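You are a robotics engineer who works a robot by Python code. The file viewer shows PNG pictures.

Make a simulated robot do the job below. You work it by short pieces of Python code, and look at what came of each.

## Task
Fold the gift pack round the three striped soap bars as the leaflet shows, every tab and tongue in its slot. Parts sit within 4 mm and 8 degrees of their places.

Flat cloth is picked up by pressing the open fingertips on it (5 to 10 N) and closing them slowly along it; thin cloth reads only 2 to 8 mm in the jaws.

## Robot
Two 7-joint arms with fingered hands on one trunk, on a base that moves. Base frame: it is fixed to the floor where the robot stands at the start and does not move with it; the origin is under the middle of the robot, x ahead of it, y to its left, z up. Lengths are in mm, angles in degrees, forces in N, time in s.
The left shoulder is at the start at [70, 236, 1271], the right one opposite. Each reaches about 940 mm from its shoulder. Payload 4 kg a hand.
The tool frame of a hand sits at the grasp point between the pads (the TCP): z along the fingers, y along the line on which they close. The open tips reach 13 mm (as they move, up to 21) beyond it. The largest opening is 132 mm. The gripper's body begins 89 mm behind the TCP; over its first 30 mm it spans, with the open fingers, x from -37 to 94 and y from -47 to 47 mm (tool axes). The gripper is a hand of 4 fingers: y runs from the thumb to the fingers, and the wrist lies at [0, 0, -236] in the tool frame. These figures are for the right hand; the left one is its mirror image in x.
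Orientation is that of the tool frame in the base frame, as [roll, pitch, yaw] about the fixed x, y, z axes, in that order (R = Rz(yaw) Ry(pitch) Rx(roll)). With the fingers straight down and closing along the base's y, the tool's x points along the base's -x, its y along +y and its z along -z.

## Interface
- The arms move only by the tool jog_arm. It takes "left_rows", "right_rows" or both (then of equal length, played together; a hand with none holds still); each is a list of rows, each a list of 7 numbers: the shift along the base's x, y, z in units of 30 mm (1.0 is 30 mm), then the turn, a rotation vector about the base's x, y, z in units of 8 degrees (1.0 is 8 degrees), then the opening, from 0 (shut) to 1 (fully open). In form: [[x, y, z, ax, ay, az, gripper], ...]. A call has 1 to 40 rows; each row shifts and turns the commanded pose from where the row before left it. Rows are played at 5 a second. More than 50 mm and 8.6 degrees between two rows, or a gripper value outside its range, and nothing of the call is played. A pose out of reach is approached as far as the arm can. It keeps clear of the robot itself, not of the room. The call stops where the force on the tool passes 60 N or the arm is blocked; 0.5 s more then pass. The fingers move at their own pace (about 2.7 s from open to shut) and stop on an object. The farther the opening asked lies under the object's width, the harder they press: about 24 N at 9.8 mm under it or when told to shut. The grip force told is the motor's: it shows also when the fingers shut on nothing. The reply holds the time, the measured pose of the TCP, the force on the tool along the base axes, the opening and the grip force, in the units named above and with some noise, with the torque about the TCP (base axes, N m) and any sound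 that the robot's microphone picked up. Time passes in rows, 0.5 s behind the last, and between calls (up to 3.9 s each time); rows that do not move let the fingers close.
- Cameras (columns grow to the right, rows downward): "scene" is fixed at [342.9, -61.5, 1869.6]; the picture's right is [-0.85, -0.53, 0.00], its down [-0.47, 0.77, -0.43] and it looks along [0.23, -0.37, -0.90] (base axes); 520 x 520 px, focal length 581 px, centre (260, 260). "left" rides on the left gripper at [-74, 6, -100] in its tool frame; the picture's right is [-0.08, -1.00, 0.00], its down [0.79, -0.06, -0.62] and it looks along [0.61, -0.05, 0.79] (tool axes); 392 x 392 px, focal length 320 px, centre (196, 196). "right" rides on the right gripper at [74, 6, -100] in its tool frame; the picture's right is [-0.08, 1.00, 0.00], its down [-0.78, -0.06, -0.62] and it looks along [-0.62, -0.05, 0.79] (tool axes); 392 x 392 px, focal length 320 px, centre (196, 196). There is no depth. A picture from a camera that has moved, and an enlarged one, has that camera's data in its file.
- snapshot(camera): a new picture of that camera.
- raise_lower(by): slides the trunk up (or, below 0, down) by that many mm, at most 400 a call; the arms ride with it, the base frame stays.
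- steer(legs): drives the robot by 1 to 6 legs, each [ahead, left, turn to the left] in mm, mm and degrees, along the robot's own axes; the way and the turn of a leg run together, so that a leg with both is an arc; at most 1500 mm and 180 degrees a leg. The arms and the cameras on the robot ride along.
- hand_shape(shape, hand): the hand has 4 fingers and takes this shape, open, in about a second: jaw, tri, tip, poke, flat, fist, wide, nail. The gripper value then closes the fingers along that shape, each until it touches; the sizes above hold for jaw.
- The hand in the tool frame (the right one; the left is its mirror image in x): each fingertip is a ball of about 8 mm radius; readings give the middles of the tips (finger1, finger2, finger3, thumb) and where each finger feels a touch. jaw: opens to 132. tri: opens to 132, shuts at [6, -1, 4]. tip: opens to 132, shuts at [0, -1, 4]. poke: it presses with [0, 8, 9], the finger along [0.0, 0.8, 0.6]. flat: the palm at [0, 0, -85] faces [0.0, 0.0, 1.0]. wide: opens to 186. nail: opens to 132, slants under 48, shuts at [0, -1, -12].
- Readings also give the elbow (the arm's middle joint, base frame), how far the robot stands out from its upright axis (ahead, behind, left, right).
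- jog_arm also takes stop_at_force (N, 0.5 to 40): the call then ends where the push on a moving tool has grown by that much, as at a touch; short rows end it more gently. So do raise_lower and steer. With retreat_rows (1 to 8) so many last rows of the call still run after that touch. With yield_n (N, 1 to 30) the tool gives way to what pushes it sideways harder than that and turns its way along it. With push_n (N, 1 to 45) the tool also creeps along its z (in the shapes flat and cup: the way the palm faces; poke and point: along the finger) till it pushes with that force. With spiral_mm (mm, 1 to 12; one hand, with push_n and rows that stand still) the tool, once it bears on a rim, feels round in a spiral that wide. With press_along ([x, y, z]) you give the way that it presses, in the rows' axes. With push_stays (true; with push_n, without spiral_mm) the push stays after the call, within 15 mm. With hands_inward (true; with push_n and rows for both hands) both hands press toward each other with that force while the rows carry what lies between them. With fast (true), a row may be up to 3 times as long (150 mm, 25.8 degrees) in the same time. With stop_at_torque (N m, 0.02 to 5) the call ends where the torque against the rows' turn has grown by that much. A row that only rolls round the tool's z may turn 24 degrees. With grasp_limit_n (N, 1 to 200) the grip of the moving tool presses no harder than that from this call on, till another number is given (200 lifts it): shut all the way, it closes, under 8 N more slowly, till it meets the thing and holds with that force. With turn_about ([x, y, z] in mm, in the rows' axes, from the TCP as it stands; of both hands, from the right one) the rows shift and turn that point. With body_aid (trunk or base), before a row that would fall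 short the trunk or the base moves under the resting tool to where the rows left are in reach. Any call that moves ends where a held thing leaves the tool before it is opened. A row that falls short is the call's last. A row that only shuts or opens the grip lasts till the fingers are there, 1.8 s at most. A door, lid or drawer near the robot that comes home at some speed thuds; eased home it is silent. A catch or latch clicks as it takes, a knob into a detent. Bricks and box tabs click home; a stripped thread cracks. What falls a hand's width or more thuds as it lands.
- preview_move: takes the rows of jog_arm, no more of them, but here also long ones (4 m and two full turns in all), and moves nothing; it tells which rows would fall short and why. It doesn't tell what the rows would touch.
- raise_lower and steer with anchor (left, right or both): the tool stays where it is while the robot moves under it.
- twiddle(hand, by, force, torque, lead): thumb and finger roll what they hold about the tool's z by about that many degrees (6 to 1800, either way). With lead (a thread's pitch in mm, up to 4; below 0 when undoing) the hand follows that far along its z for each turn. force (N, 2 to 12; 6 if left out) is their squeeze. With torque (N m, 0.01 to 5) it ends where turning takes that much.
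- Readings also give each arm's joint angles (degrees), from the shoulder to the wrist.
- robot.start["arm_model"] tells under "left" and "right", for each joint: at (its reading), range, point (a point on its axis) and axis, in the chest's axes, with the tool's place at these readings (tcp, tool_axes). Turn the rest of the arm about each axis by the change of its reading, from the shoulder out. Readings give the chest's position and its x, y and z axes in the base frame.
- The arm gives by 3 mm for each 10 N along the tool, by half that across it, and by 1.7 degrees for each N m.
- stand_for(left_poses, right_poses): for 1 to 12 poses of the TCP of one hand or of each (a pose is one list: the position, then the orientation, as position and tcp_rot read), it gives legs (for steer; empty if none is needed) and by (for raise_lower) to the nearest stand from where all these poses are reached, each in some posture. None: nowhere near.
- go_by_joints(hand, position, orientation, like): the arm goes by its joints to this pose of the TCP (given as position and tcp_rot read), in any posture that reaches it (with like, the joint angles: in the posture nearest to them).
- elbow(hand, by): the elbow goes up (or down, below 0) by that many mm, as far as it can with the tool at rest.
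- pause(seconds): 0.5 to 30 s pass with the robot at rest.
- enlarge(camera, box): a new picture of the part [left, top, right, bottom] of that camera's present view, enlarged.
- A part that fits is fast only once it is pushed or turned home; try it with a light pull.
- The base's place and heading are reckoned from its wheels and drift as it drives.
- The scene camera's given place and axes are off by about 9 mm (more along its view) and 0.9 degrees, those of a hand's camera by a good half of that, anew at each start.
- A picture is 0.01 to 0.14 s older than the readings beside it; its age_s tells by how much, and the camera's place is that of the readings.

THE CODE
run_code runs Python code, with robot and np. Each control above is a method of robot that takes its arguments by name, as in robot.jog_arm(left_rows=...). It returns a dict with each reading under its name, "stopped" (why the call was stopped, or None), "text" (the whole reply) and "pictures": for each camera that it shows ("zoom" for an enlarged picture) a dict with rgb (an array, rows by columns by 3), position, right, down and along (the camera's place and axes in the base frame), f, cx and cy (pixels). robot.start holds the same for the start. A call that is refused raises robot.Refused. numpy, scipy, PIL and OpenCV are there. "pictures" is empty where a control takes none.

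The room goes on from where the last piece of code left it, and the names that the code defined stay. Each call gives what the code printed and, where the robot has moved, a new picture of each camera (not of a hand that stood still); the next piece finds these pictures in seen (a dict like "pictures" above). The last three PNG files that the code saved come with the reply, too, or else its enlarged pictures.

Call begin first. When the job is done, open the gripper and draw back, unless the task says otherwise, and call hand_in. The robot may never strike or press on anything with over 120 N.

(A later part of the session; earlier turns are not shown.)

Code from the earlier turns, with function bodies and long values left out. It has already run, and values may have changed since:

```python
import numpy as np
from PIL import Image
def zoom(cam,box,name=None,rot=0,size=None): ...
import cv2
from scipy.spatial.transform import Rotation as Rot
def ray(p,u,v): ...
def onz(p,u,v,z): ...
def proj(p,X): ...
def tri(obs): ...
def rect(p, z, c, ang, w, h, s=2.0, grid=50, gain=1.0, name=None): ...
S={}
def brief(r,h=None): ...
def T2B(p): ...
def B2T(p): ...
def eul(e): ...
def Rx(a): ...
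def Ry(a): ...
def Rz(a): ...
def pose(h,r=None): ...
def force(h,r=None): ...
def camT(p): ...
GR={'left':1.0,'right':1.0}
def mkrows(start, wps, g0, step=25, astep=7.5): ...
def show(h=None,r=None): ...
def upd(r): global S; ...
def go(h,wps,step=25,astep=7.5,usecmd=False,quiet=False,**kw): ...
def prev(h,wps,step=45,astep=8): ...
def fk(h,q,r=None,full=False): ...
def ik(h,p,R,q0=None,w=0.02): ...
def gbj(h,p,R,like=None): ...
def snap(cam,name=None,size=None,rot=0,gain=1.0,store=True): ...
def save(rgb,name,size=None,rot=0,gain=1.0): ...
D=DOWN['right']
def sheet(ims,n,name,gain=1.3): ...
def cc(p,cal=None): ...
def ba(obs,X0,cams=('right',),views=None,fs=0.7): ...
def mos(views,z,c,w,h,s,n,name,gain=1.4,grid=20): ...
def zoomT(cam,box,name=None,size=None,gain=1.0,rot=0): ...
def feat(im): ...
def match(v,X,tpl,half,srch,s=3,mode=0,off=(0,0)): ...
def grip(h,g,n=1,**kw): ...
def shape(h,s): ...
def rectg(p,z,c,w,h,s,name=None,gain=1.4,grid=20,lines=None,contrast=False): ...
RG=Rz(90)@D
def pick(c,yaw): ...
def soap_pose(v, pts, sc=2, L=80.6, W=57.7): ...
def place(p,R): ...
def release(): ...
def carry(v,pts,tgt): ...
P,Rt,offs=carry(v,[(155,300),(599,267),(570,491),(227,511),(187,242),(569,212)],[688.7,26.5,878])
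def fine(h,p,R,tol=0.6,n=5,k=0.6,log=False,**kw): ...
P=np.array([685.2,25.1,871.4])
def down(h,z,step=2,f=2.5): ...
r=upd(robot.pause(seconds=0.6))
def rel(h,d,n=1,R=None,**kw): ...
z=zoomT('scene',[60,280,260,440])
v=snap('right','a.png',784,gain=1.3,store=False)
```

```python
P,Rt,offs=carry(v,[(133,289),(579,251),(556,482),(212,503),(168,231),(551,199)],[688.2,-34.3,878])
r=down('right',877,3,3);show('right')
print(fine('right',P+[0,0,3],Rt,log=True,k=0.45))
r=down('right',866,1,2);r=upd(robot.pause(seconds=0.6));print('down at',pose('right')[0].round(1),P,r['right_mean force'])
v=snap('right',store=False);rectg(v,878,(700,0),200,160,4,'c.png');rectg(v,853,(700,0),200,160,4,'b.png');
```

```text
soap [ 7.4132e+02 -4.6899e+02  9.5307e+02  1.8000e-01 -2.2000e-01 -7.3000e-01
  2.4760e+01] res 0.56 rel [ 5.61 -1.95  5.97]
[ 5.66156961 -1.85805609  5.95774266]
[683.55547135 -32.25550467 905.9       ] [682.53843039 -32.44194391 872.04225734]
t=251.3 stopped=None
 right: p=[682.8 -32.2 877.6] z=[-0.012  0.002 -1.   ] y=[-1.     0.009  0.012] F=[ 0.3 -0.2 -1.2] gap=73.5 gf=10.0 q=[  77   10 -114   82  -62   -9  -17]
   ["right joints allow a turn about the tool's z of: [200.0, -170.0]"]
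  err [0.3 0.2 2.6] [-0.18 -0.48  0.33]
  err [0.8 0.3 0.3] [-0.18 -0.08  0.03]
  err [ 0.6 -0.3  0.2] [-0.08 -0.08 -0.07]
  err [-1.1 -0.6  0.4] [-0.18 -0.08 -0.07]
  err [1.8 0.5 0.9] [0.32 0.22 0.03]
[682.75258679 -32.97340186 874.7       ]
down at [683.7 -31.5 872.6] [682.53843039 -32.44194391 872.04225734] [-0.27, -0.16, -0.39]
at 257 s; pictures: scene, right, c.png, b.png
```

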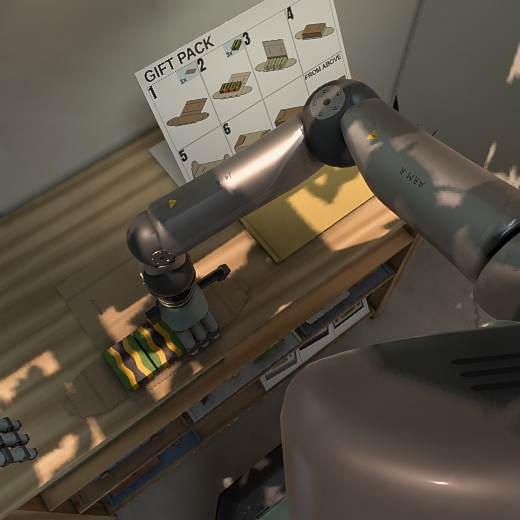

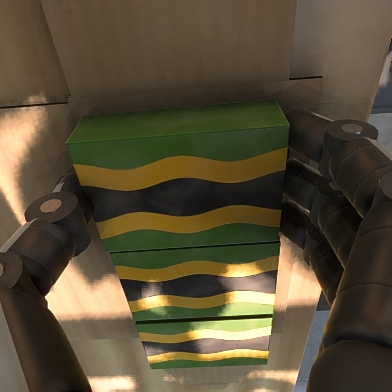

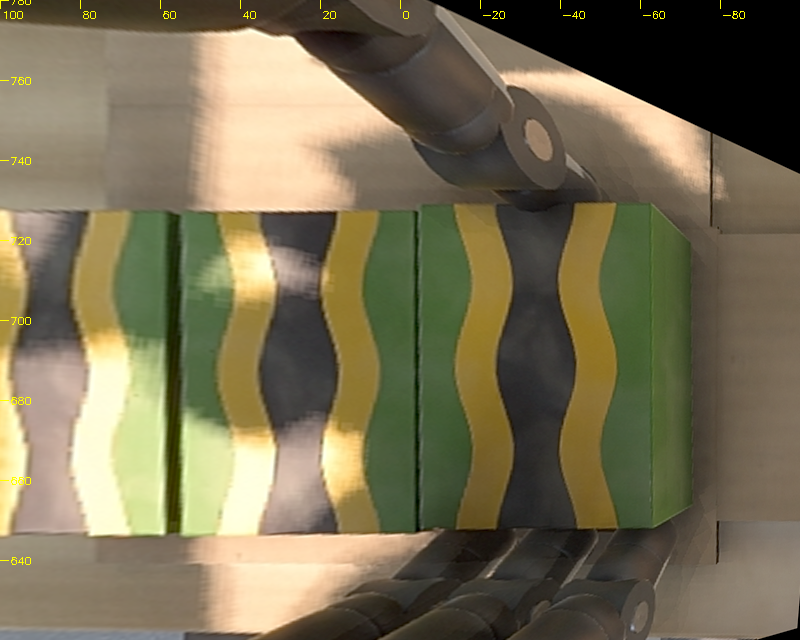

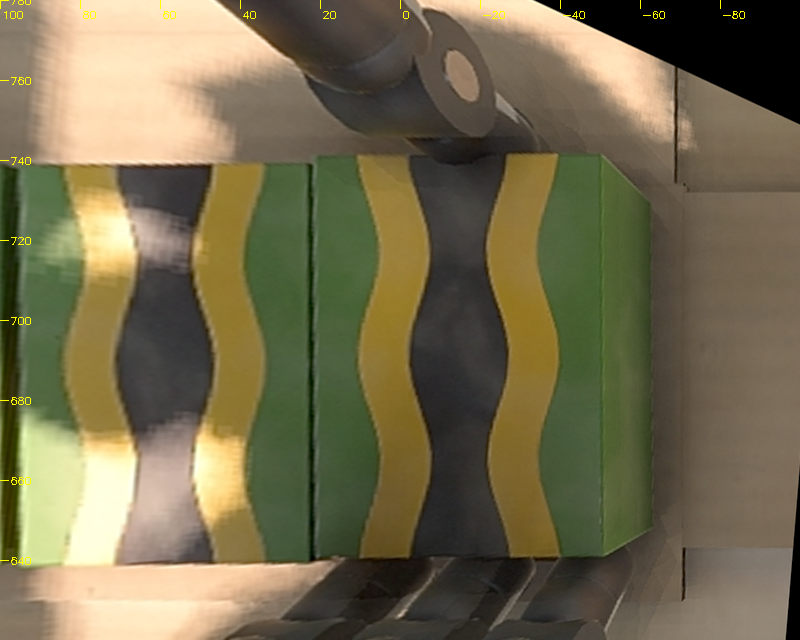

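```python
for i in range(5):
    if pose('right')[0][1]<-33.0: break
    rel('right',[-0.3,-0.6,0.15]);print(pose('right')[0].round(1),force('right').round(1))
release()
go('right',[([660,-300,1020],D)],quiet=True)
z=zoomT('scene',[60,280,260,440]);rectg(z,878,(700,27),300,160,4,'c.png');
```

```text
[682.5 -31.9 872.1] [-0.6  0.2 -0.8]
[682.3 -32.5 872.1] [ 0.1 -0.4 -1. ]
[682.2 -34.  872.9] [ 0.1  0.5 -0.6]
at 267 s; pictures: scene, right, c.png
```

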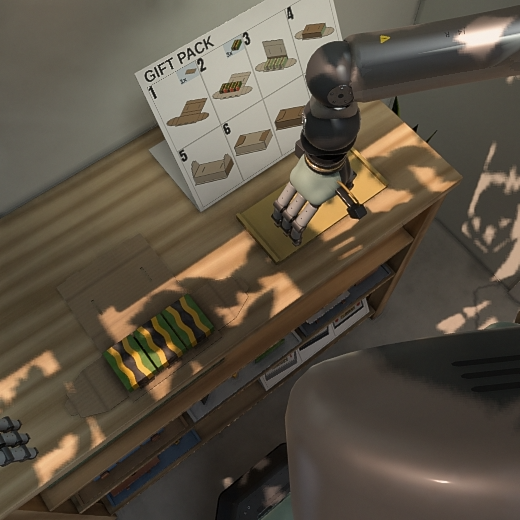

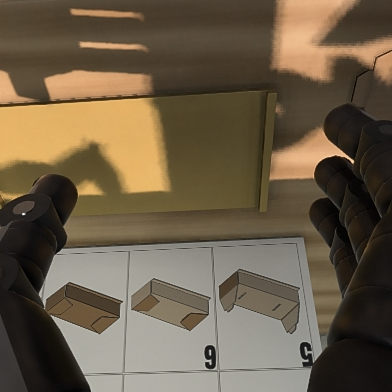

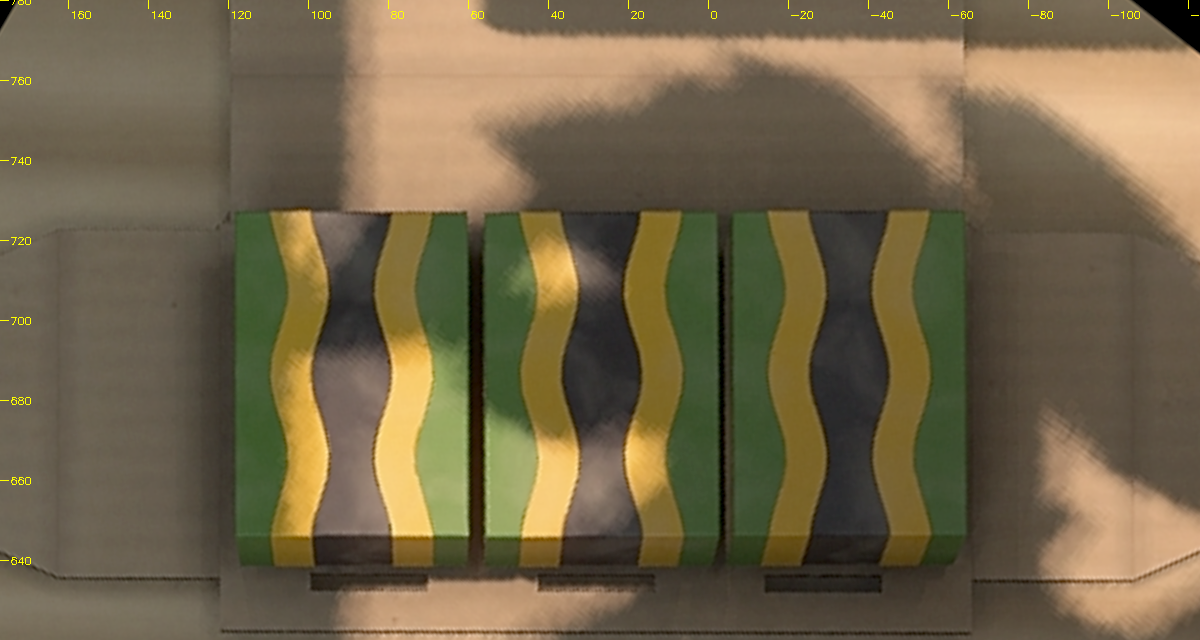

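```python
def Rfrom(z,y):
    z=np.array(z,float);z/=np.linalg.norm(z);y=np.array(y,float);y-=z*(y@z);y/=np.linalg.norm(y)
    return np.array([np.cross(y,z),y,z]).T
shape('right','nail');grip('right',0.3,2)
xdir=np.array([343,60,1870])-np.array([680,-60,1150]);xdir=xdir/np.linalg.norm(xdir)
zz=np.array([0.3,1,0.]);zz-=xdir*(zz@xdir);Rv=Rfrom(zz,np.cross(zz,-xdir));print(Rv.round(2))
go('right',[([680,-200,1100],RG),([680,-60,1150],Rv)])
sc=snap('scene',store=False);p,R=pose('right');c=proj(cc(sc),p);print(c)
def toolview(cam,h,name,c=(0,0,0),w=130,s=8,gain=1.8,plane='yz'):
    p,R=pose(h);sc=cc(snap(cam,store=False));C=p+R@np.array(c,float)
    q=proj(sc,C);d=(C-sc['position'])@sc['along'];hw=0.72*w*sc['f']/d
    n=sc['rgb'].shape[0];b=[max(0,q[0]-hw),max(0,q[1]-hw),min(n,q[0]+hw),min(n,q[1]+hw)]
    z=cc(zoomT(cam,b));W=int(w*s)
    yy,zz=np.meshgrid((np.arange(W)-W/2)/s,(np.arange(W)-W/2)/s)
    X=C+yy[...,None]*R[:,1]+zz[...,None]*R[:,2]
    m=proj(z,X).astype(np.float32)-.5
    im=cv2.remap(np.ascontiguousarray(z['rgb']),m[...,0],m[...,1],cv2.INTER_CUBIC);im=np.clip(255*(im/255.)**(1/gain),0,255).astype(np.uint8)
    for k in range(-150,150,10):
        x=int(W/2+(k-c[1])*s);y=int(W/2+(k-c[2])*s)
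        cv2.line(im,(x,0),(x,10),(255,255,0));cv2.putText(im,str(k),(x+2,20),0,0.4,(255,255,0));cv2.line(im,(0,y),(10,y),(255,255,0));cv2.putText(im,str(k),(12,y+4),0,0.4,(255,255,0))
    for t in S[h+'_fingertips']: cv2.circle(im,(int(W/2+(t[1]-c[1])*s),int(W/2+(t[2]-c[2])*s)),3,(255,0,0),-1)
    Image.fromarray(im).save(name)
toolview('scene','right','a.png',c=(0,0,-20),w=110)
toolview('scene','right','b.png',c=(0,15,-70),w=240,s=4)
```

```text
[[ 0.42 -0.86  0.3 ]
 [-0.15  0.26  0.95]
 [-0.9  -0.44 -0.02]]
t=276.3 stopped=None
 right: p=[ 683.4  -59.4 1151.5] z=[ 0.293  0.956 -0.018] y=[-0.86   0.255 -0.443] F=[-0.7  0.8  0.5] gap=39.8 gf=0.1 q=[  68   64 -113  115   23   25  -56]
   ["right joints allow a turn about the tool's z of: [230.0, -120.0]"]
[180.36096054 247.1826341 ]
at 276 s; pictures: scene, right, a.png, b.png
```

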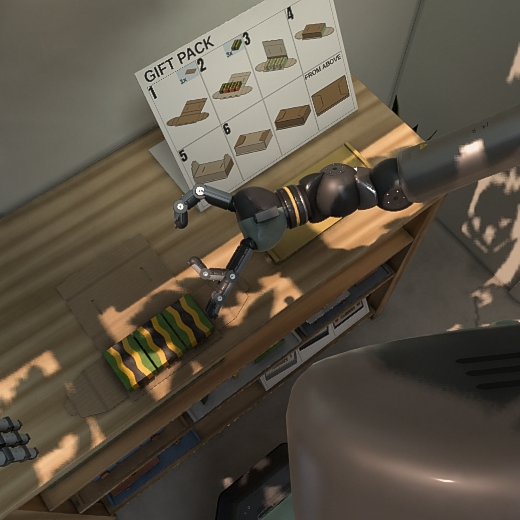

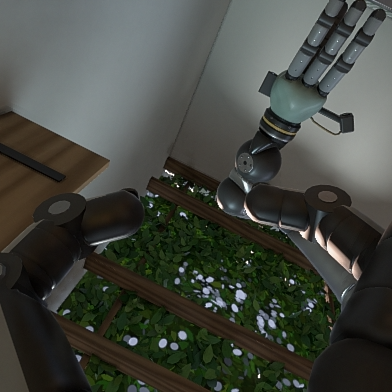

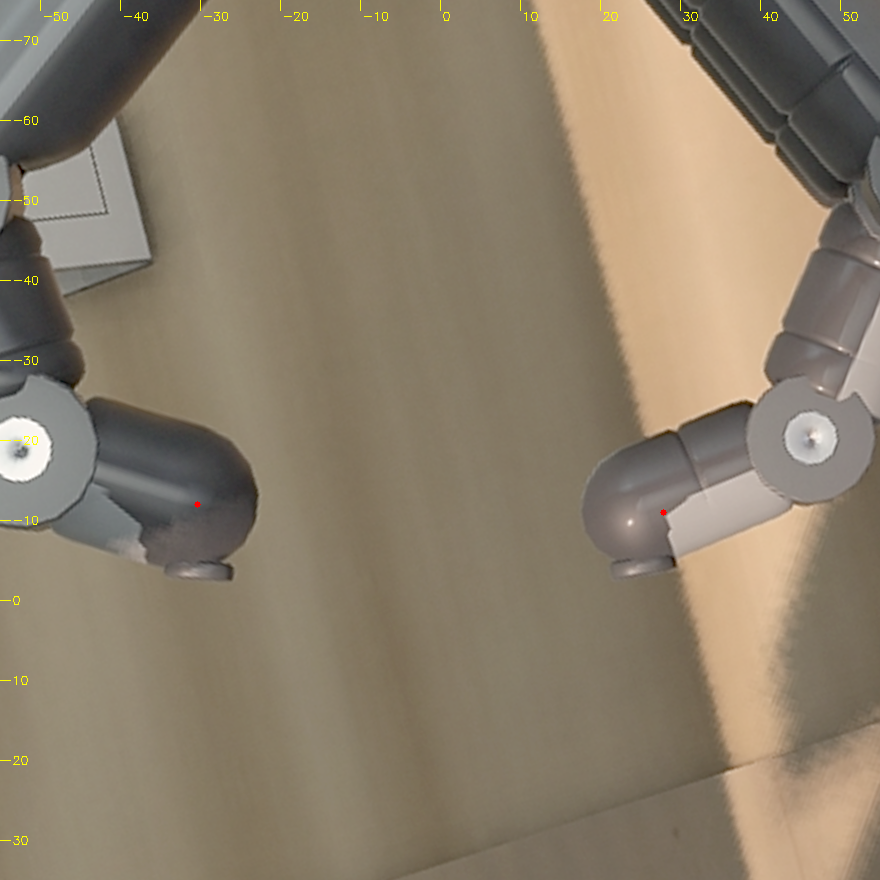

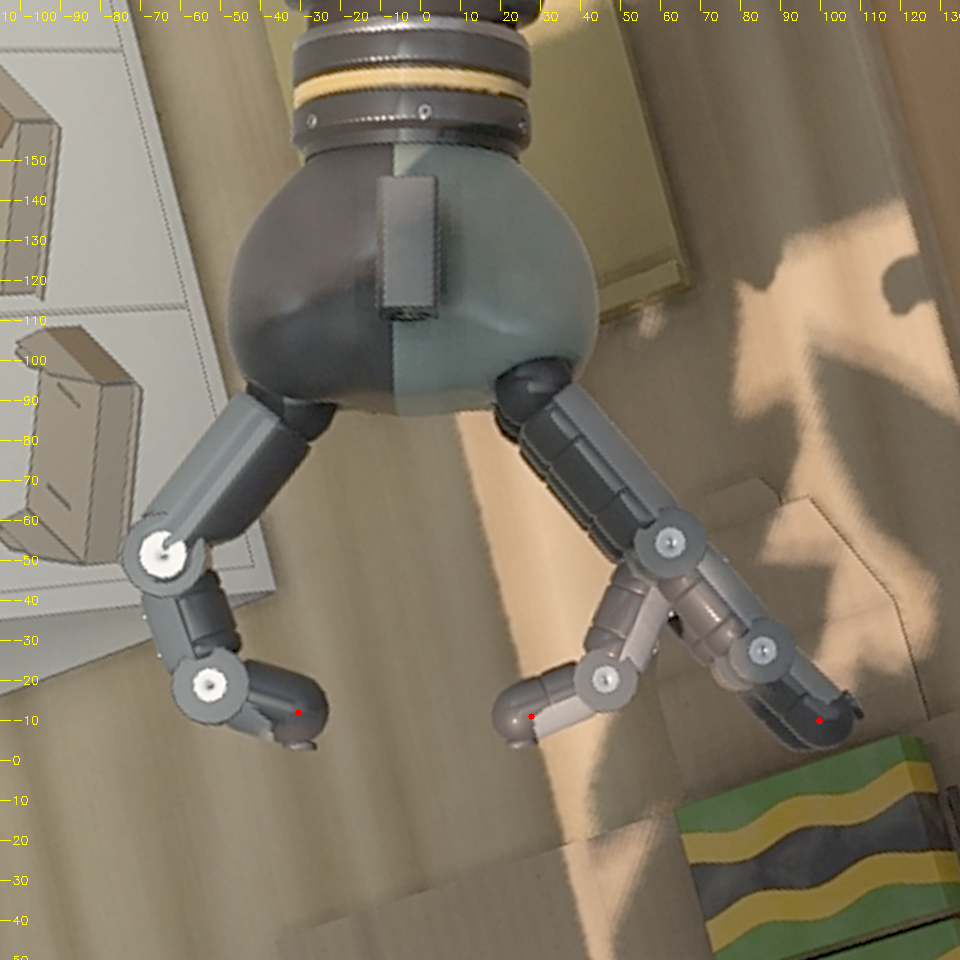

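```python
go('right',[([680,-200,1100],RG),([680,-150,1030],RG)],quiet=True)
shape('right','jaw')
r=upd(robot.steer(legs=[[70,0,0]],stop_at_force=10));show();print(r['robot x, y, heading'],r['stands out'])
r=upd(robot.raise_lower(by=-50));print(r['chest position'])
go('right',[([800,-40,990],RG)])
v=snap('right',store=False);rectg(v,853,(800,27),300,260,4,'a.png',contrast=3)
```

```text
t=283.3 stopped=None
 left: p=[ 692.   331.  1058.3] z=[ 0.002 -0.    -1.   ] y=[-0.009 -1.     0.   ] F=[-1.2  0.4  0.1] gap=132.0 gf=0.1 q=[ 112   63 -128  123  -70   -1   56]
 right: p=[ 747.7 -150.3 1032.7] z=[-0.003  0.    -1.   ] y=[-1.     0.002  0.003] F=[ 0.7  0.8 -1.3] gap=131.8 gf=0.0 q=[  99   32 -116  110  -68    0  -14]
[256.3, -90.7, -19.9] [563.0, 288.0, 615.0, 469.0]
[262.1, -91.9, 1369.2]
t=286.1 stopped=None
 right: p=[800.7 -41.3 988.6] z=[-0.003  0.    -1.   ] y=[-1.     0.002  0.003] F=[-0.6 -0.1  0.1] gap=131.8 gf=0.0 q=[  97   13 -112   90  -70    7  -14]
   ["right joints allow a turn about the tool's z of: [190.0, -170.0]"]
at 286 s; pictures: scene, right, left, a.png
```

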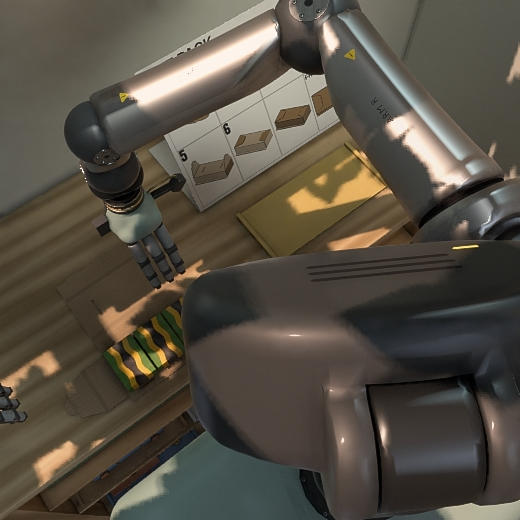

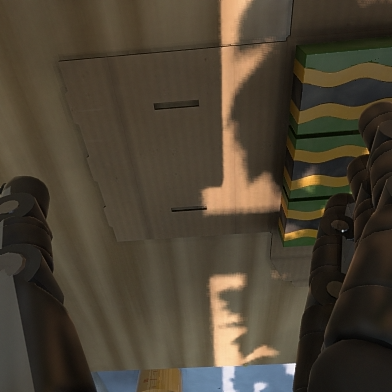

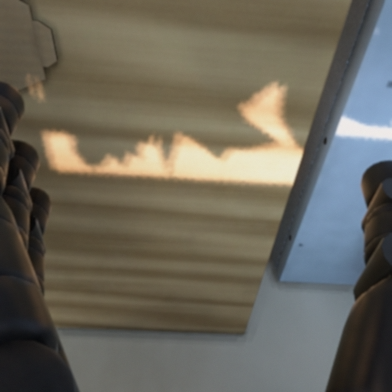

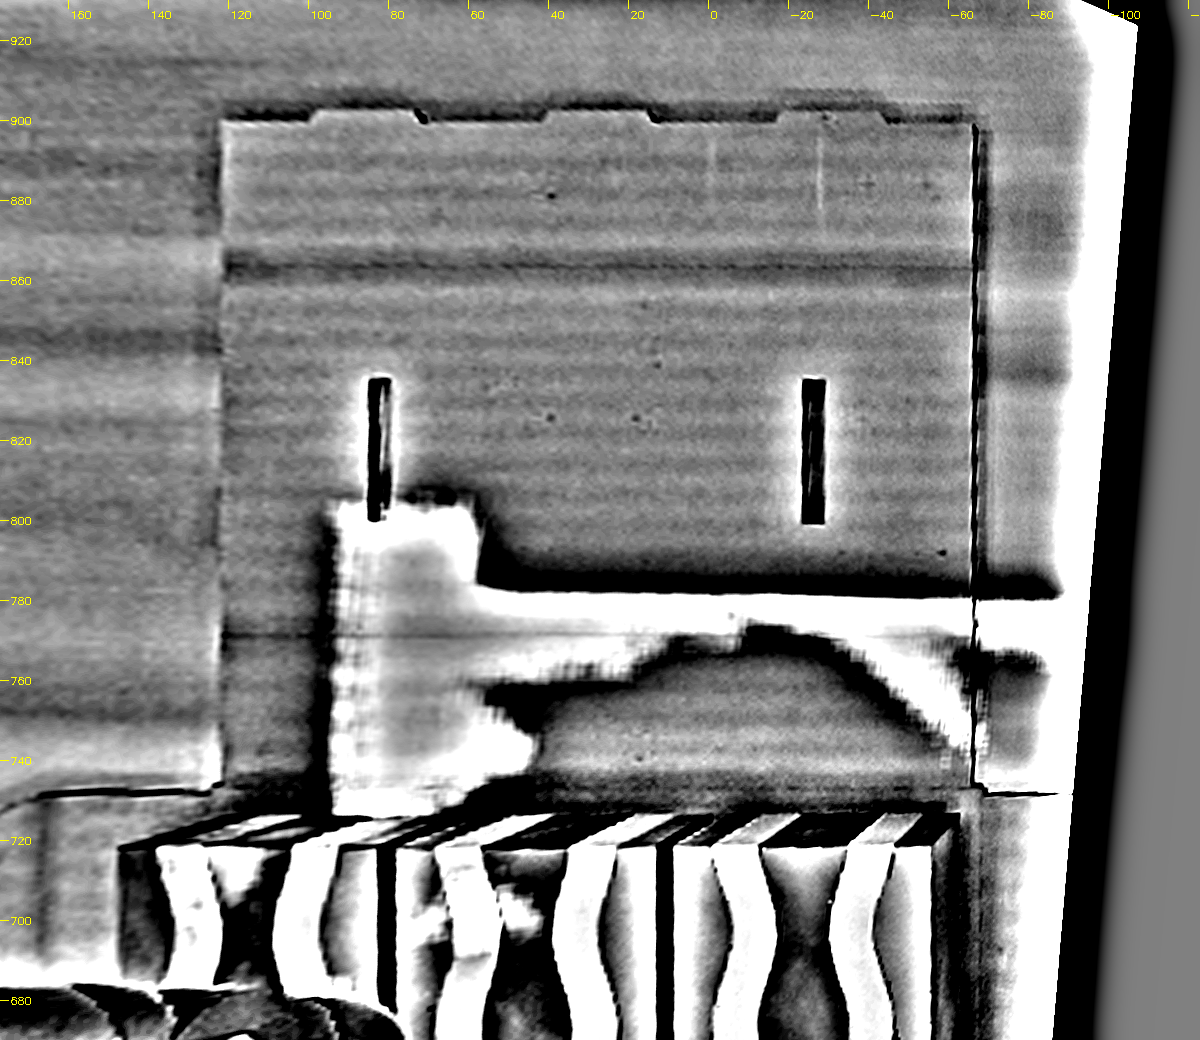

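```python
def Rside(h,t,flip=False):
    # hand comes from its own side, tilted t deg from vertical toward the middle; camera on the outer/lower side
    s,c=np.sin(np.radians(t)),np.cos(np.radians(t))
    sg=-1 if h=='left' else 1
    return Rfrom([0,sg*s,-c],[1 if flip else -1,0,0])
prev('left',[([820,270,940],Rside('left',40))])
go('left',[([760,300,1030],Rside('left',10)),([820,270,940],Rside('left',40))])
shape('right','nail');r=grip('right',0.33,2);print(r['right_fingertips'])
RN=Ry(5)@RG;print(RN.round(2))
prev('right',[([885,27,870],RN),([885,27,845],RN)])
```

```text
every row is in reach
left fingertips at the last pose, as now bent (base frame): [[799.0, 13.0, 921.0], [793.0, -4.0, 936.0], [787.0, -20.0, 950.0], [934.0, -55.0, 936.0]]
t=290.6 stopped=None
 left: p=[821.6 269.  939.3] z=[-0.002 -0.643 -0.766] y=[-1.     0.     0.003] F=[-0.3 -0.1  0.1] gap=132.0 gf=0.0 q=[  86   56 -118   82  -37   37  -55]
   ["left joints allow a turn about the tool's z of: [130.0, -250.0]"]
[[21.9, 101.4, -11.3], [-0.2, 28.4, -10.0], [-23.4, 98.0, -8.7], [-0.3, -32.5, -11.9]]
[[-0.   -1.   -0.09]
 [-1.    0.    0.  ]
 [ 0.    0.09 -1.  ]]
right hand would fall short: row 2 (row 2: the arm would meet the robot's body; short by 17.0 mm and 0.0 degrees; another posture of the arm reaches the last pose; with body_aid the robot looks for a place from which the rows are in reach)
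right fingertips at the last pose, as now bent (base frame): [[738.0, -264.0, 867.0], [816.0, -268.0, 859.0], [758.0, -223.0, 862.0], [873.0, -289.0, 855.0]]
at 294 s; pictures: scene, right, left
```

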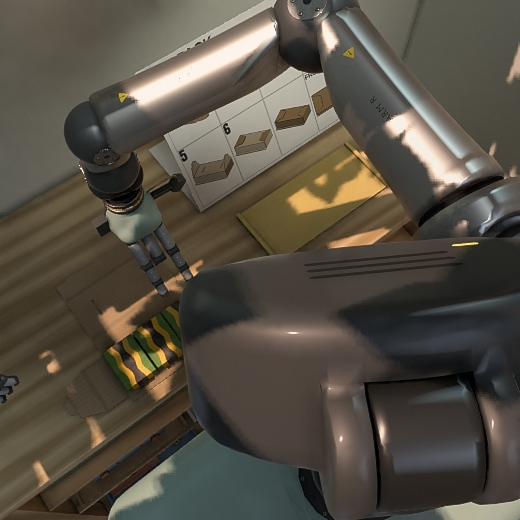

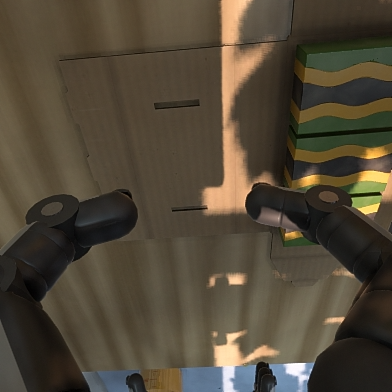

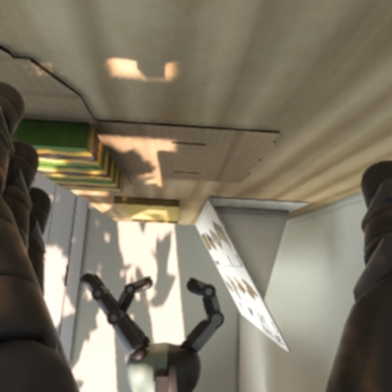

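```python
r=upd(robot.raise_lower(by=-60,anchor='both'));show();print(r['chest position'])
prev('right',[([880,27,870],RN),([880,27,845],RN)])
prev('right',[([880,0,870],RN),([880,0,845],RN)])
```

```text
t=296.0 stopped=None
 left: p=[821.5 268.8 939.8] z=[-0.    -0.644 -0.765] y=[-1.    -0.003  0.003] F=[-0.6 -0.2  0.4] gap=132.0 gf=0.2 q=[  94   59 -118   87  -42   37  -53]
 right: p=[802.7 -41.7 989.2] z=[-0.003  0.    -1.   ] y=[-1.     0.002  0.003] F=[ 0.6 -0.1  0. ] gap=42.1 gf=0.0 q=[ 103   14 -110   92  -73   12  -12]
[261.6, -93.1, 1314.5]
every row is in reach
right fingertips at the last pose, as now bent (base frame): [[732.0, -262.0, 866.0], [809.0, -266.0, 859.0], [748.0, -219.0, 867.0], [866.0, -287.0, 855.0]]
every row is in reach
right fingertips at the last pose, as now bent (base frame): [[723.0, -288.0, 866.0], [800.0, -291.0, 859.0], [739.0, -244.0, 867.0], [857.0, -312.0, 855.0]]
at 296 s; pictures: scene
```

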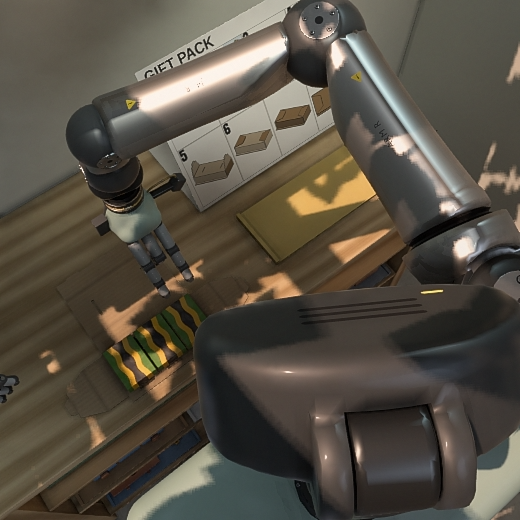

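```python
def look(cam,C,w,name,size=900,gain=1.3,rot=0,marks=None):
    sc=cc(snap(cam,store=False));C=np.array(C,float);q=proj(sc,C);d=(C-sc['position'])@sc['along'];hw=0.5*w*sc['f']/d
    n=sc['rgb'].shape[0];hw=min(hw,n/2);q=np.clip(q,hw,n-hw)
    z=zoomT(cam,[q[0]-hw,q[1]-hw,q[0]+hw,q[1]+hw]);zc=cc(z)
    im=np.clip(255*(z['rgb']/255.)**(1/gain),0,255).astype(np.uint8);k=size/im.shape[1]
    im=cv2.resize(im,(size,size),interpolation=cv2.INTER_CUBIC)
    for L in marks or []:
        pp=(proj(zc,np.array(L,float).reshape(-1,3))*k).astype(int)
        if len(pp)==1: cv2.circle(im,tuple(int(a) for a in pp[0]),3,(255,0,0),-1)
        else: cv2.polylines(im,[pp.reshape(-1,1,2).astype(np.int32)],False,(255,0,0),1)
    if rot==180: im=im[::-1,::-1]
    elif rot: im=np.rot90(im,rot//90)
    Image.fromarray(np.ascontiguousarray(im)).save(name);z['k']=k;z['size']=size;z['rot']=rot
    return z
def tips(h):
    p,R=pose(h);return p+np.array(S[h+'_fingertips'])@R.T
def touches(r,h):
    t=r.get(h+'_touch')
    if not t: return None
    p,R=pose(h,r);return [None if x is None else (p+R@np.array(x)).round(1).tolist() for x in t]
def mf(h,sec=1.0):
    r=upd(robot.pause(seconds=sec));return B2T(r[h+'_mean force']).round(2)
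go('right',[([880,27,900],RN),([880,27,865],RN)],quiet=True)
fine('right',[879.5,27,862],RN,tol=1,k=0.5)
print(mf('right'))
r=down('right',842,1,2);show('right');print(mf('right'),tips('right').round(1),touches(r,'right'))
look('left',[880,27,865],130,'a.png',rot=180);look('right',[895,27,855],100,'b.png');
```

```text
[-0.05 -0.17  0.18]
t=305.2 stopped=stopped in row 14 (right hand): the force on the tool changed by as much as was asked; the commanded pose now lies on the row's line, as far along as the tool got
 right: p=[880.1  27.7 849.7] z=[-0.085  0.    -0.996] y=[-0.996  0.     0.085] F=[-0.1 -0.7  1. ] gap=42.2 gf=0.1 q=[  86  -15 -129   37  -64   30  -31]
   ["right joints allow a turn about the tool's z of: [90.0, -160.0]", "stopped in row 14 (right hand): the force on the tool changed by as much as was asked; the commanded pose now lies on the row's line, as far along as the tool got"]
[0.18 0.08 0.58] [[778.8   5.3 870.4]
 [852.3  27.2 863.9]
 [778.2  51.  871.2]
 [911.6  27.3 859.8]] [None, None, None, [912.4, 27.5, 849.5]]
at 306 s; pictures: scene, right, a.png, b.png
```

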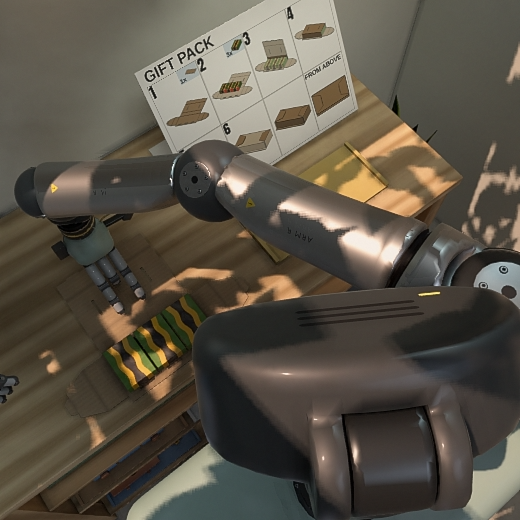

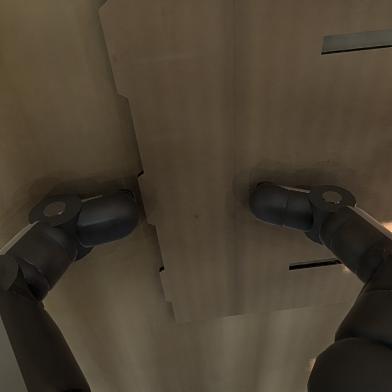

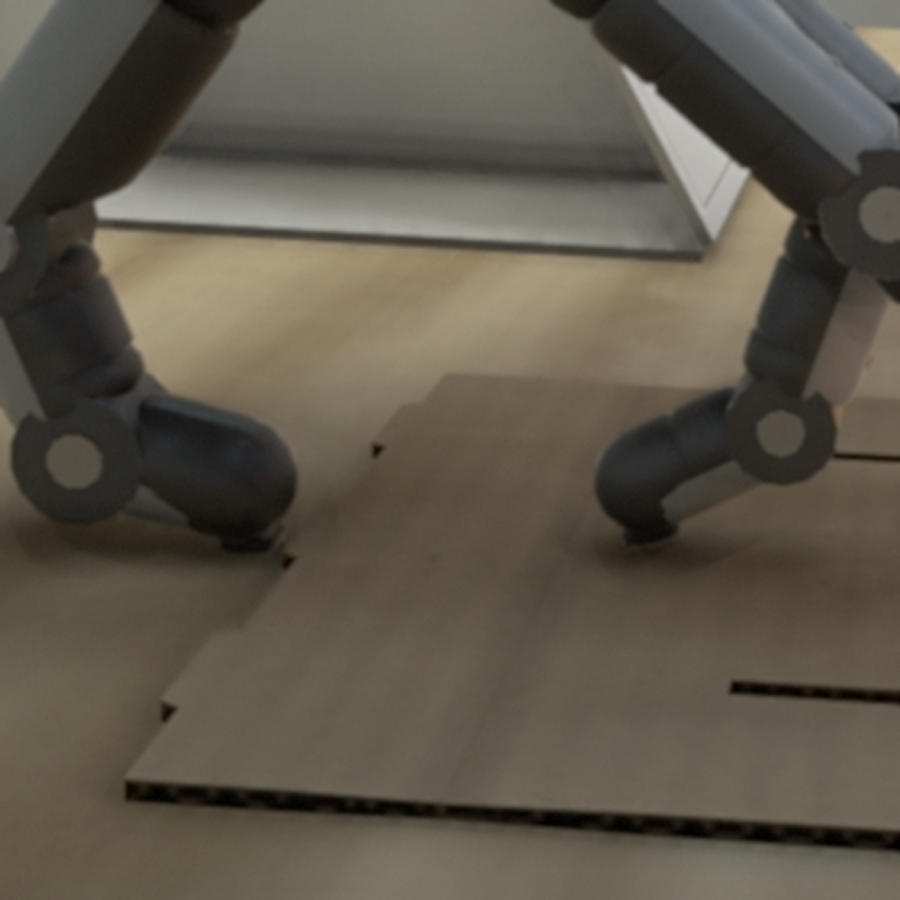

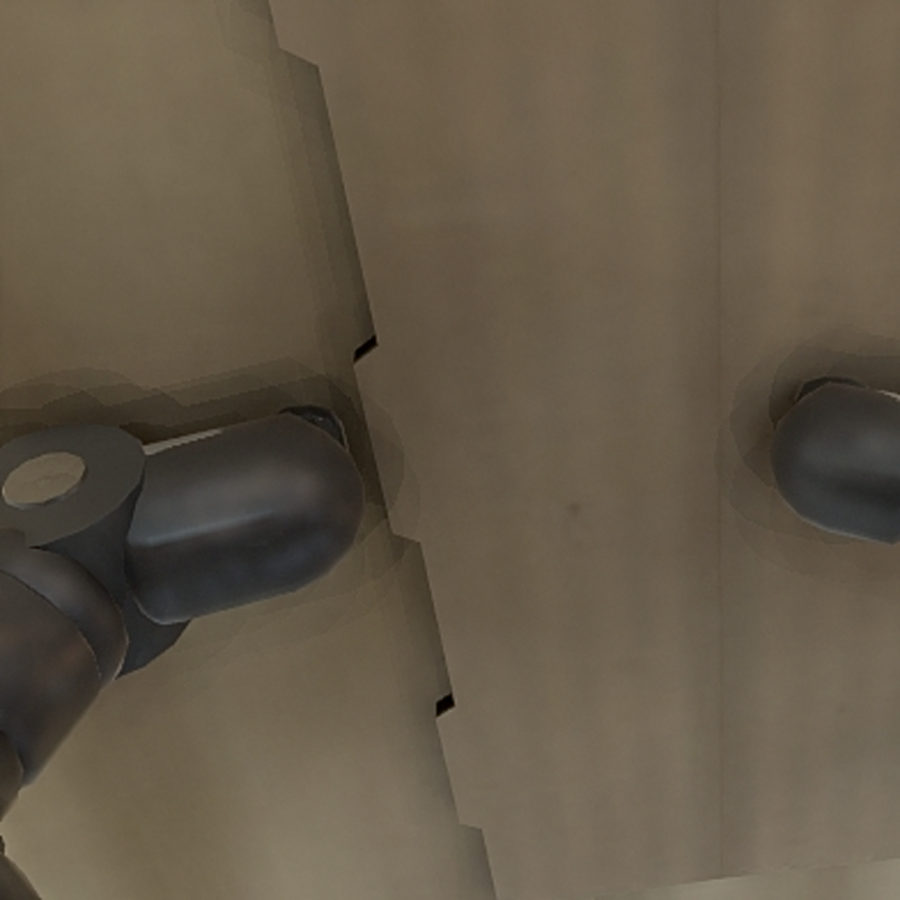

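```python
for i in range(6):
    rel('right',[-1,0,0]);f=mf('right',0.6);print(pose('right')[0].round(1),f,tips('right')[3].round(1),touches(S,'right'))
    if f[0]>1.8: break
look('left',[890,27,862],80,'a.png',rot=180);
```

```text
[878.5  28.9 850.1] [-0.08 -0.03  0.97] [911.3  28.1 860. ] [None, None, None, [910.7, 29.1, 850.3]]
[876.9  27.9 849.1] [0.45 0.27 1.09] [908.5  28.  859.3] [None, None, None, [909.3, 28.7, 849.5]]
[876.6  28.  849.8] [0.54 0.73 3.01] [908.1  27.6 859.3] [None, None, None, [909.0, 27.9, 850.2]]
[876.1  26.8 850.3] [0.5  1.1  2.29] [908.6  26.3 859. ] [None, None, None, [906.1, 26.6, 850.6]]
[876.3  26.8 850. ] [ 1.36 -0.61  4.91] [908.8  26.2 858.8] [None, None, None, [907.7, 26.7, 850.7]]
[876.1  26.8 850.2] [2.47 0.58 5.36] [908.6  26.1 859. ] [None, None, None, [906.4, 26.9, 849.9]]
at 313 s; pictures: scene, right, a.png
```

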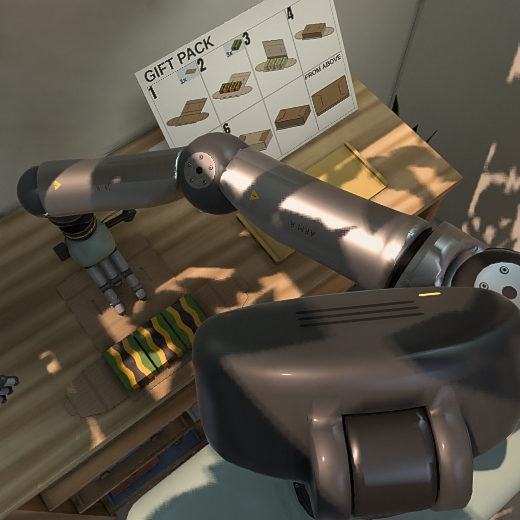

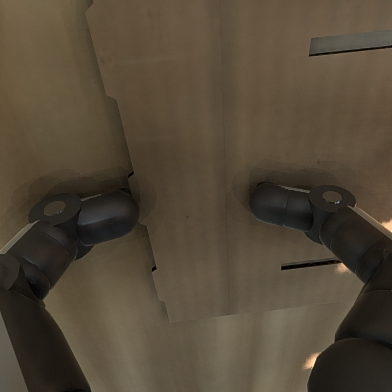

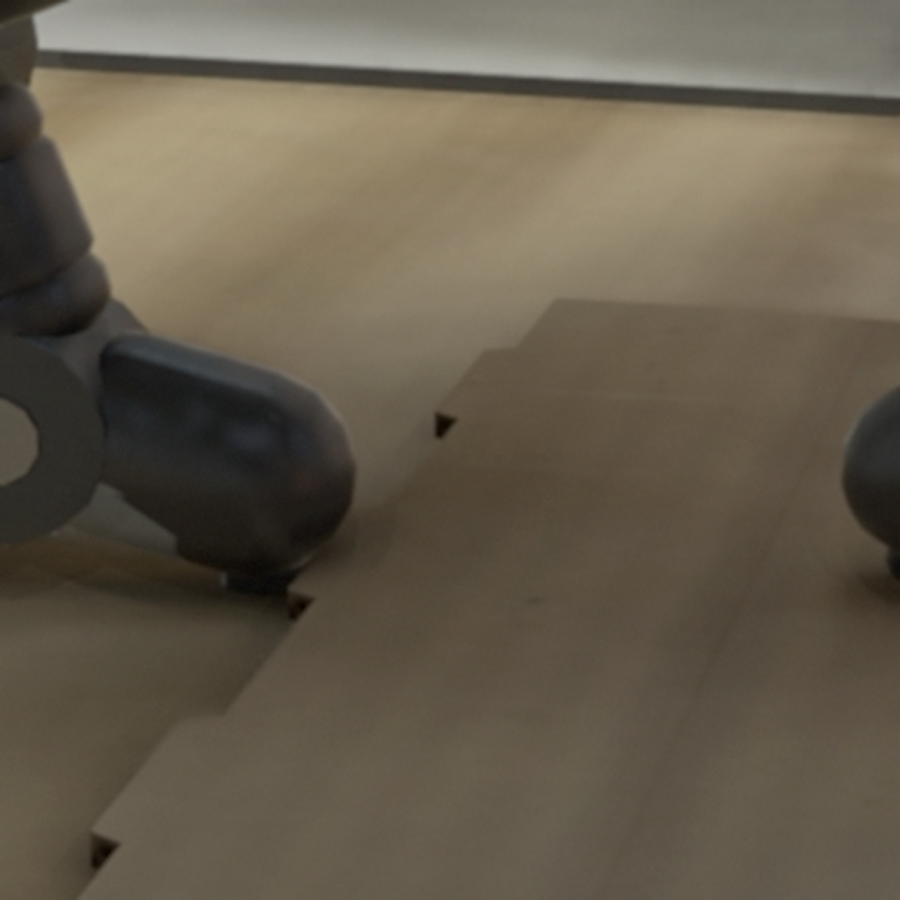

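```python
def st(h,d,n=1,t=0.5):
    r=rel(h,d,n);f=mf(h,t);print(pose(h)[0].round(1),f,touches(S,h));return f
for d in ([-0.3,0,0.7],[-0.6,0,0.6],[-0.6,0,0.6],[-0.6,0,1.0],[-0.7,0,1.5],[-0.7,0,2]):
    f=st('right',d)
look('left',[890,27,862],80,'a.png',rot=180);
```

```text
[874.1  26.4 850.6] [2.42 1.21 3.92] [None, None, None, [903.3, 25.8, 850.8]]
[874.1  26.4 850.7] [2.55 0.3  2.84] [None, None, None, [903.5, 26.7, 851.3]]
[871.6  26.7 850.1] [ 2.02  0.26 -0.04] [None, None, None, [897.5, 26.7, 850.8]]
[871.2  26.6 852.3] [0.95 0.16 0.09] [None, None, None, [897.6, 27.8, 851.7]]
[869.8  26.7 852.1] [ 1.39  0.4  -0.23] [None, None, None, [895.9, 27.6, 852.7]]
[868.3  26.8 855.1] [ 1.4  -0.14 -0.21] [None, None, None, [894.2, 28.0, 854.9]]
at 319 s; pictures: scene, right, a.png
```

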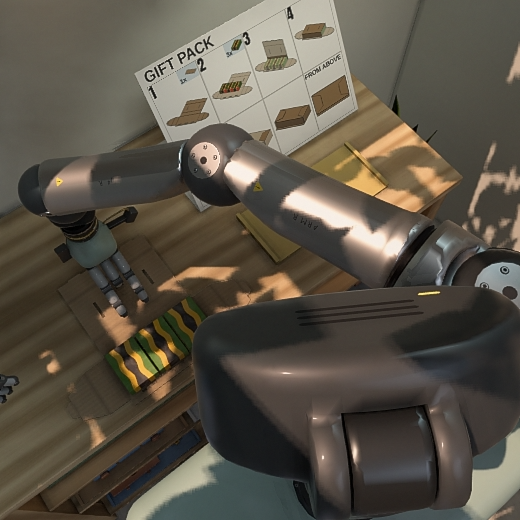

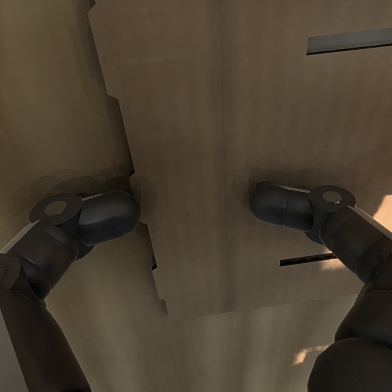

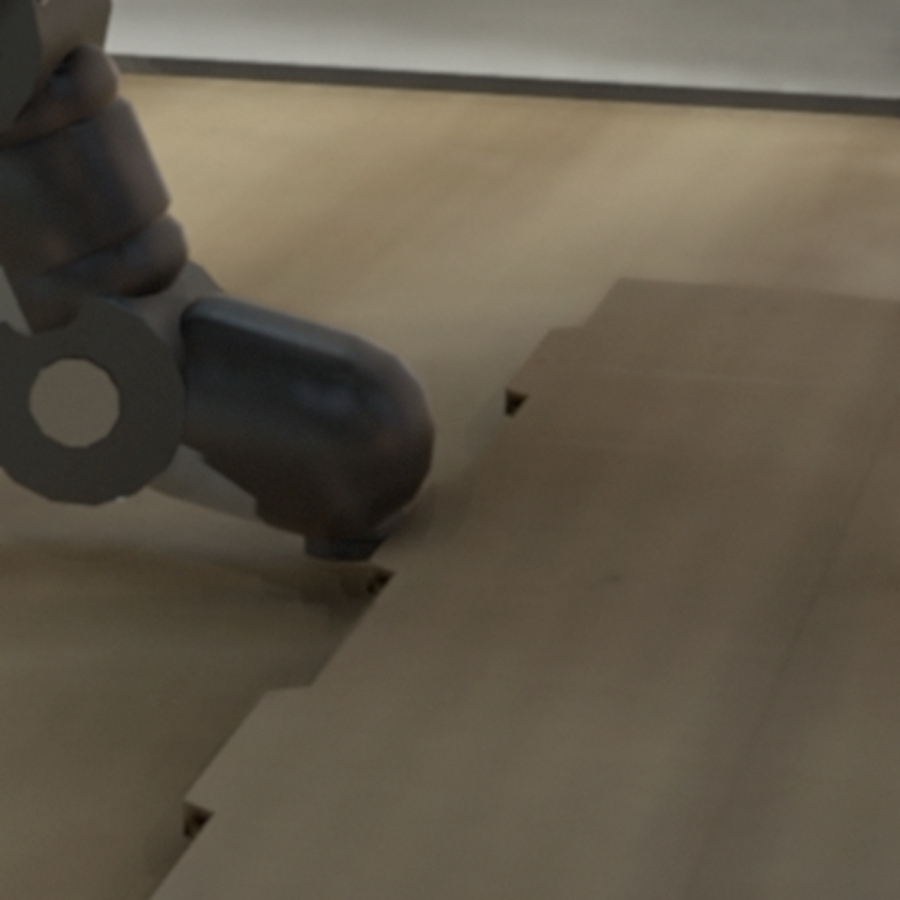

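```python
def path(h,pts,**kw):
    # pts: offsets from the present commanded pose, one per row
    pts=np.array(pts,float);d=np.diff(np.vstack([np.zeros(3),pts]),axis=0)
    rows=[[float(x) for x in T2B(a)/30]+[0,0,0,GR[h]] for a in d]
    for i in range(0,len(rows),40):
        r=upd(robot.jog_arm(**{h+'_rows':rows[i:i+40]},**kw))
        if r['stopped']: break
    if r['stopped'] or 'reach' in r['text']: show(h,r)
    return r
def arc(r0,r1,a0,a1,n):
    a=np.radians(np.linspace(a0,a1,n+1));r=np.linspace(r0,r1,n+1)
    P=np.stack([r*np.cos(a),0*a,r*np.sin(a)],1);return (P-P[0])[1:]
r=path('right',arc(168.7,165.5,1,10,9));print(mf('right'),pose('right')[0].round(1),touches(S,'right'))
if touches(S,'right') and touches(S,'right')[3]:
    r=path('right',arc(168.7,166.5,10,20,8));print(mf('right'),pose('right')[0].round(1),touches(S,'right'))
look('left',[800,27,890],260,'a.png',rot=180);
```

```text
[-0.1   0.1  -0.11] [863.9  26.  880.7] [None, None, None, [889.8, 27.3, 880.6]]
[-0.15 -0.1   0.08] [853.3  27.  908.6] [None, None, None, [879.2, 28.2, 908.5]]
at 326 s; pictures: scene, right, a.png
```

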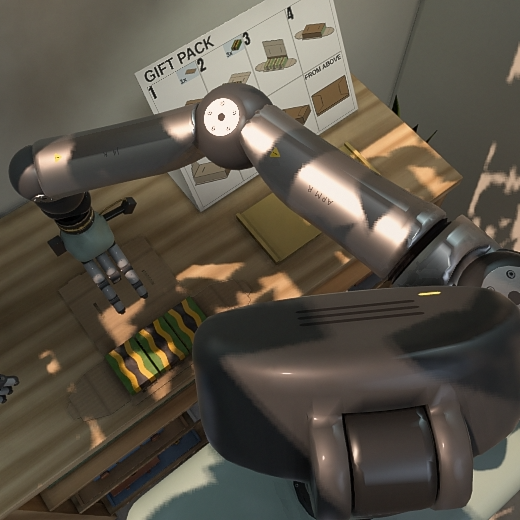

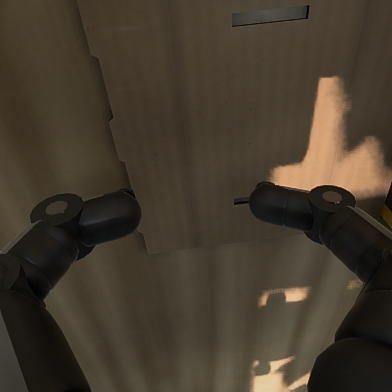

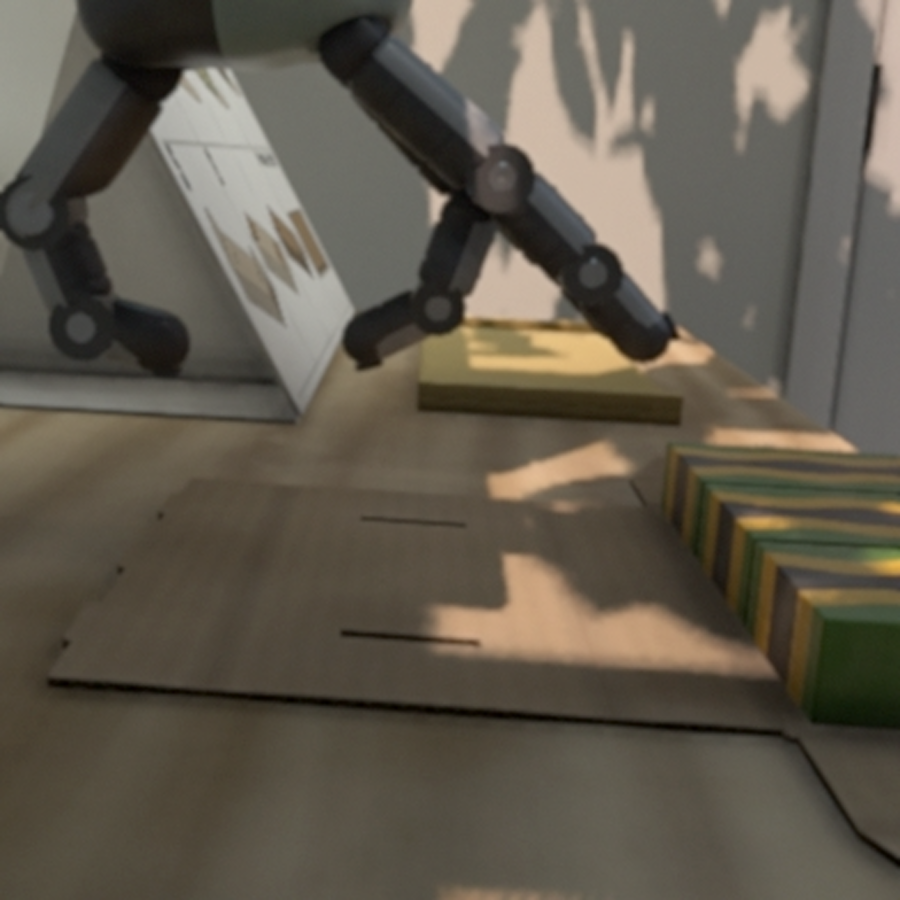

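```python
def upd(r):
    global S
    S={k:v for k,v in S.items() if not k.endswith(('_touch','_mean force'))}
    S.update(r); return r
def frtest(h,d):
    r=down(h,835,1.5,2);rel(h,[0,0,-1.5]);print('z',pose(h)[0].round(1),mf(h,0.5),touches(S,h))
    for i in range(4):
        rel(h,d,2);print(mf(h,0.5),pose(h)[0].round(1))
    rel(h,[0,0,30],3)
# thumb low, other fingers well up
RF=Ry(12)@RG
go('right',[([890,-30,900],RF),([890,-30,862],RF)],quiet=True);print(tips('right').round(1))
frtest('right',[0,-3,0])
shape('right','tip');grip('right',0.3,2);print(tips('right').round(1))
go('right',[([895,-45,875],RF)],quiet=True);print(tips('right').round(1))
frtest('right',[0,-3,0])
```

```text
[[792.7 -52.2 894.1]
 [864.8 -30.5 878.3]
 [792.2  -6.5 895. ]
 [924.1 -29.9 865.3]]
z [889.6 -29.3 852.6] [0.35 0.05 1.74] [None, None, None, [922.8, -29.3, 848.3]]
[0.47 0.99 1.97] [890.2 -31.3 853.8]
[-0.11 -0.06  0.92] [889.9 -34.4 853.5]
[0.19 0.78 0.79] [889.3 -37.8 853.6]
[0.2  1.54 3.4 ] [889.6 -40.6 853.8]
[[790.1 -64.8 916.5]
 [861.4 -42.7 883.4]
 [792.1 -20.5 915.5]
 [916.8 -41.8 873.4]]
[[798.5 -67.3 907.4]
 [870.1 -45.2 874.9]
 [800.4 -23.  906.3]
 [925.5 -44.2 865.3]]
z [897.  -45.1 871.2] [ 0.09 -0.6   2.35] [None, None, None, [926.5, -45.3, 850.6]]
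[0.31 0.61 2.66] [894.9 -46.2 871.6]
[0.27 1.06 3.03] [894.4 -49.7 870.9]
[0.3  0.58 1.66] [894.9 -54.8 871.3]
[ 0.48 -0.08  2.41] [894.7 -55.7 870.4]
at 350 s; pictures: scene, right
```

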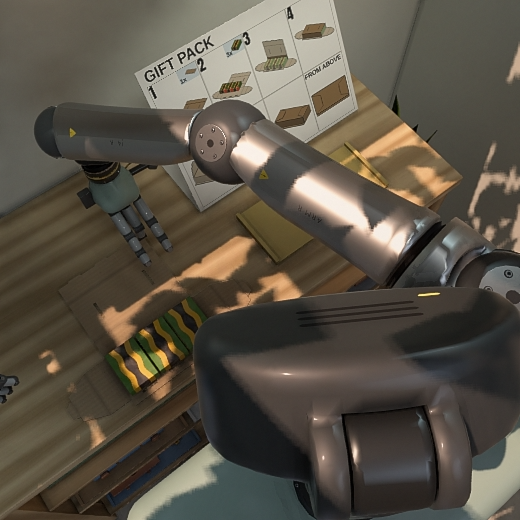

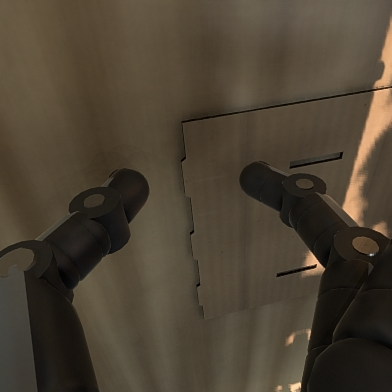

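```python
shape('right','nail');r=grip('right',0.35,2);print(r['right_fingertips'])
go('right',[([860,-10,930],RG)],quiet=True)
v=snap('right',store=False);rectg(v,853,(820,27),240,200,4,'a.png',contrast=3);
```

```text
[[22.4, 102.7, -12.0], [-0.1, 29.8, -11.4], [-22.8, 101.0, -10.5], [0.1, -32.3, -11.7]]
at 355 s; pictures: scene, right, a.png
```

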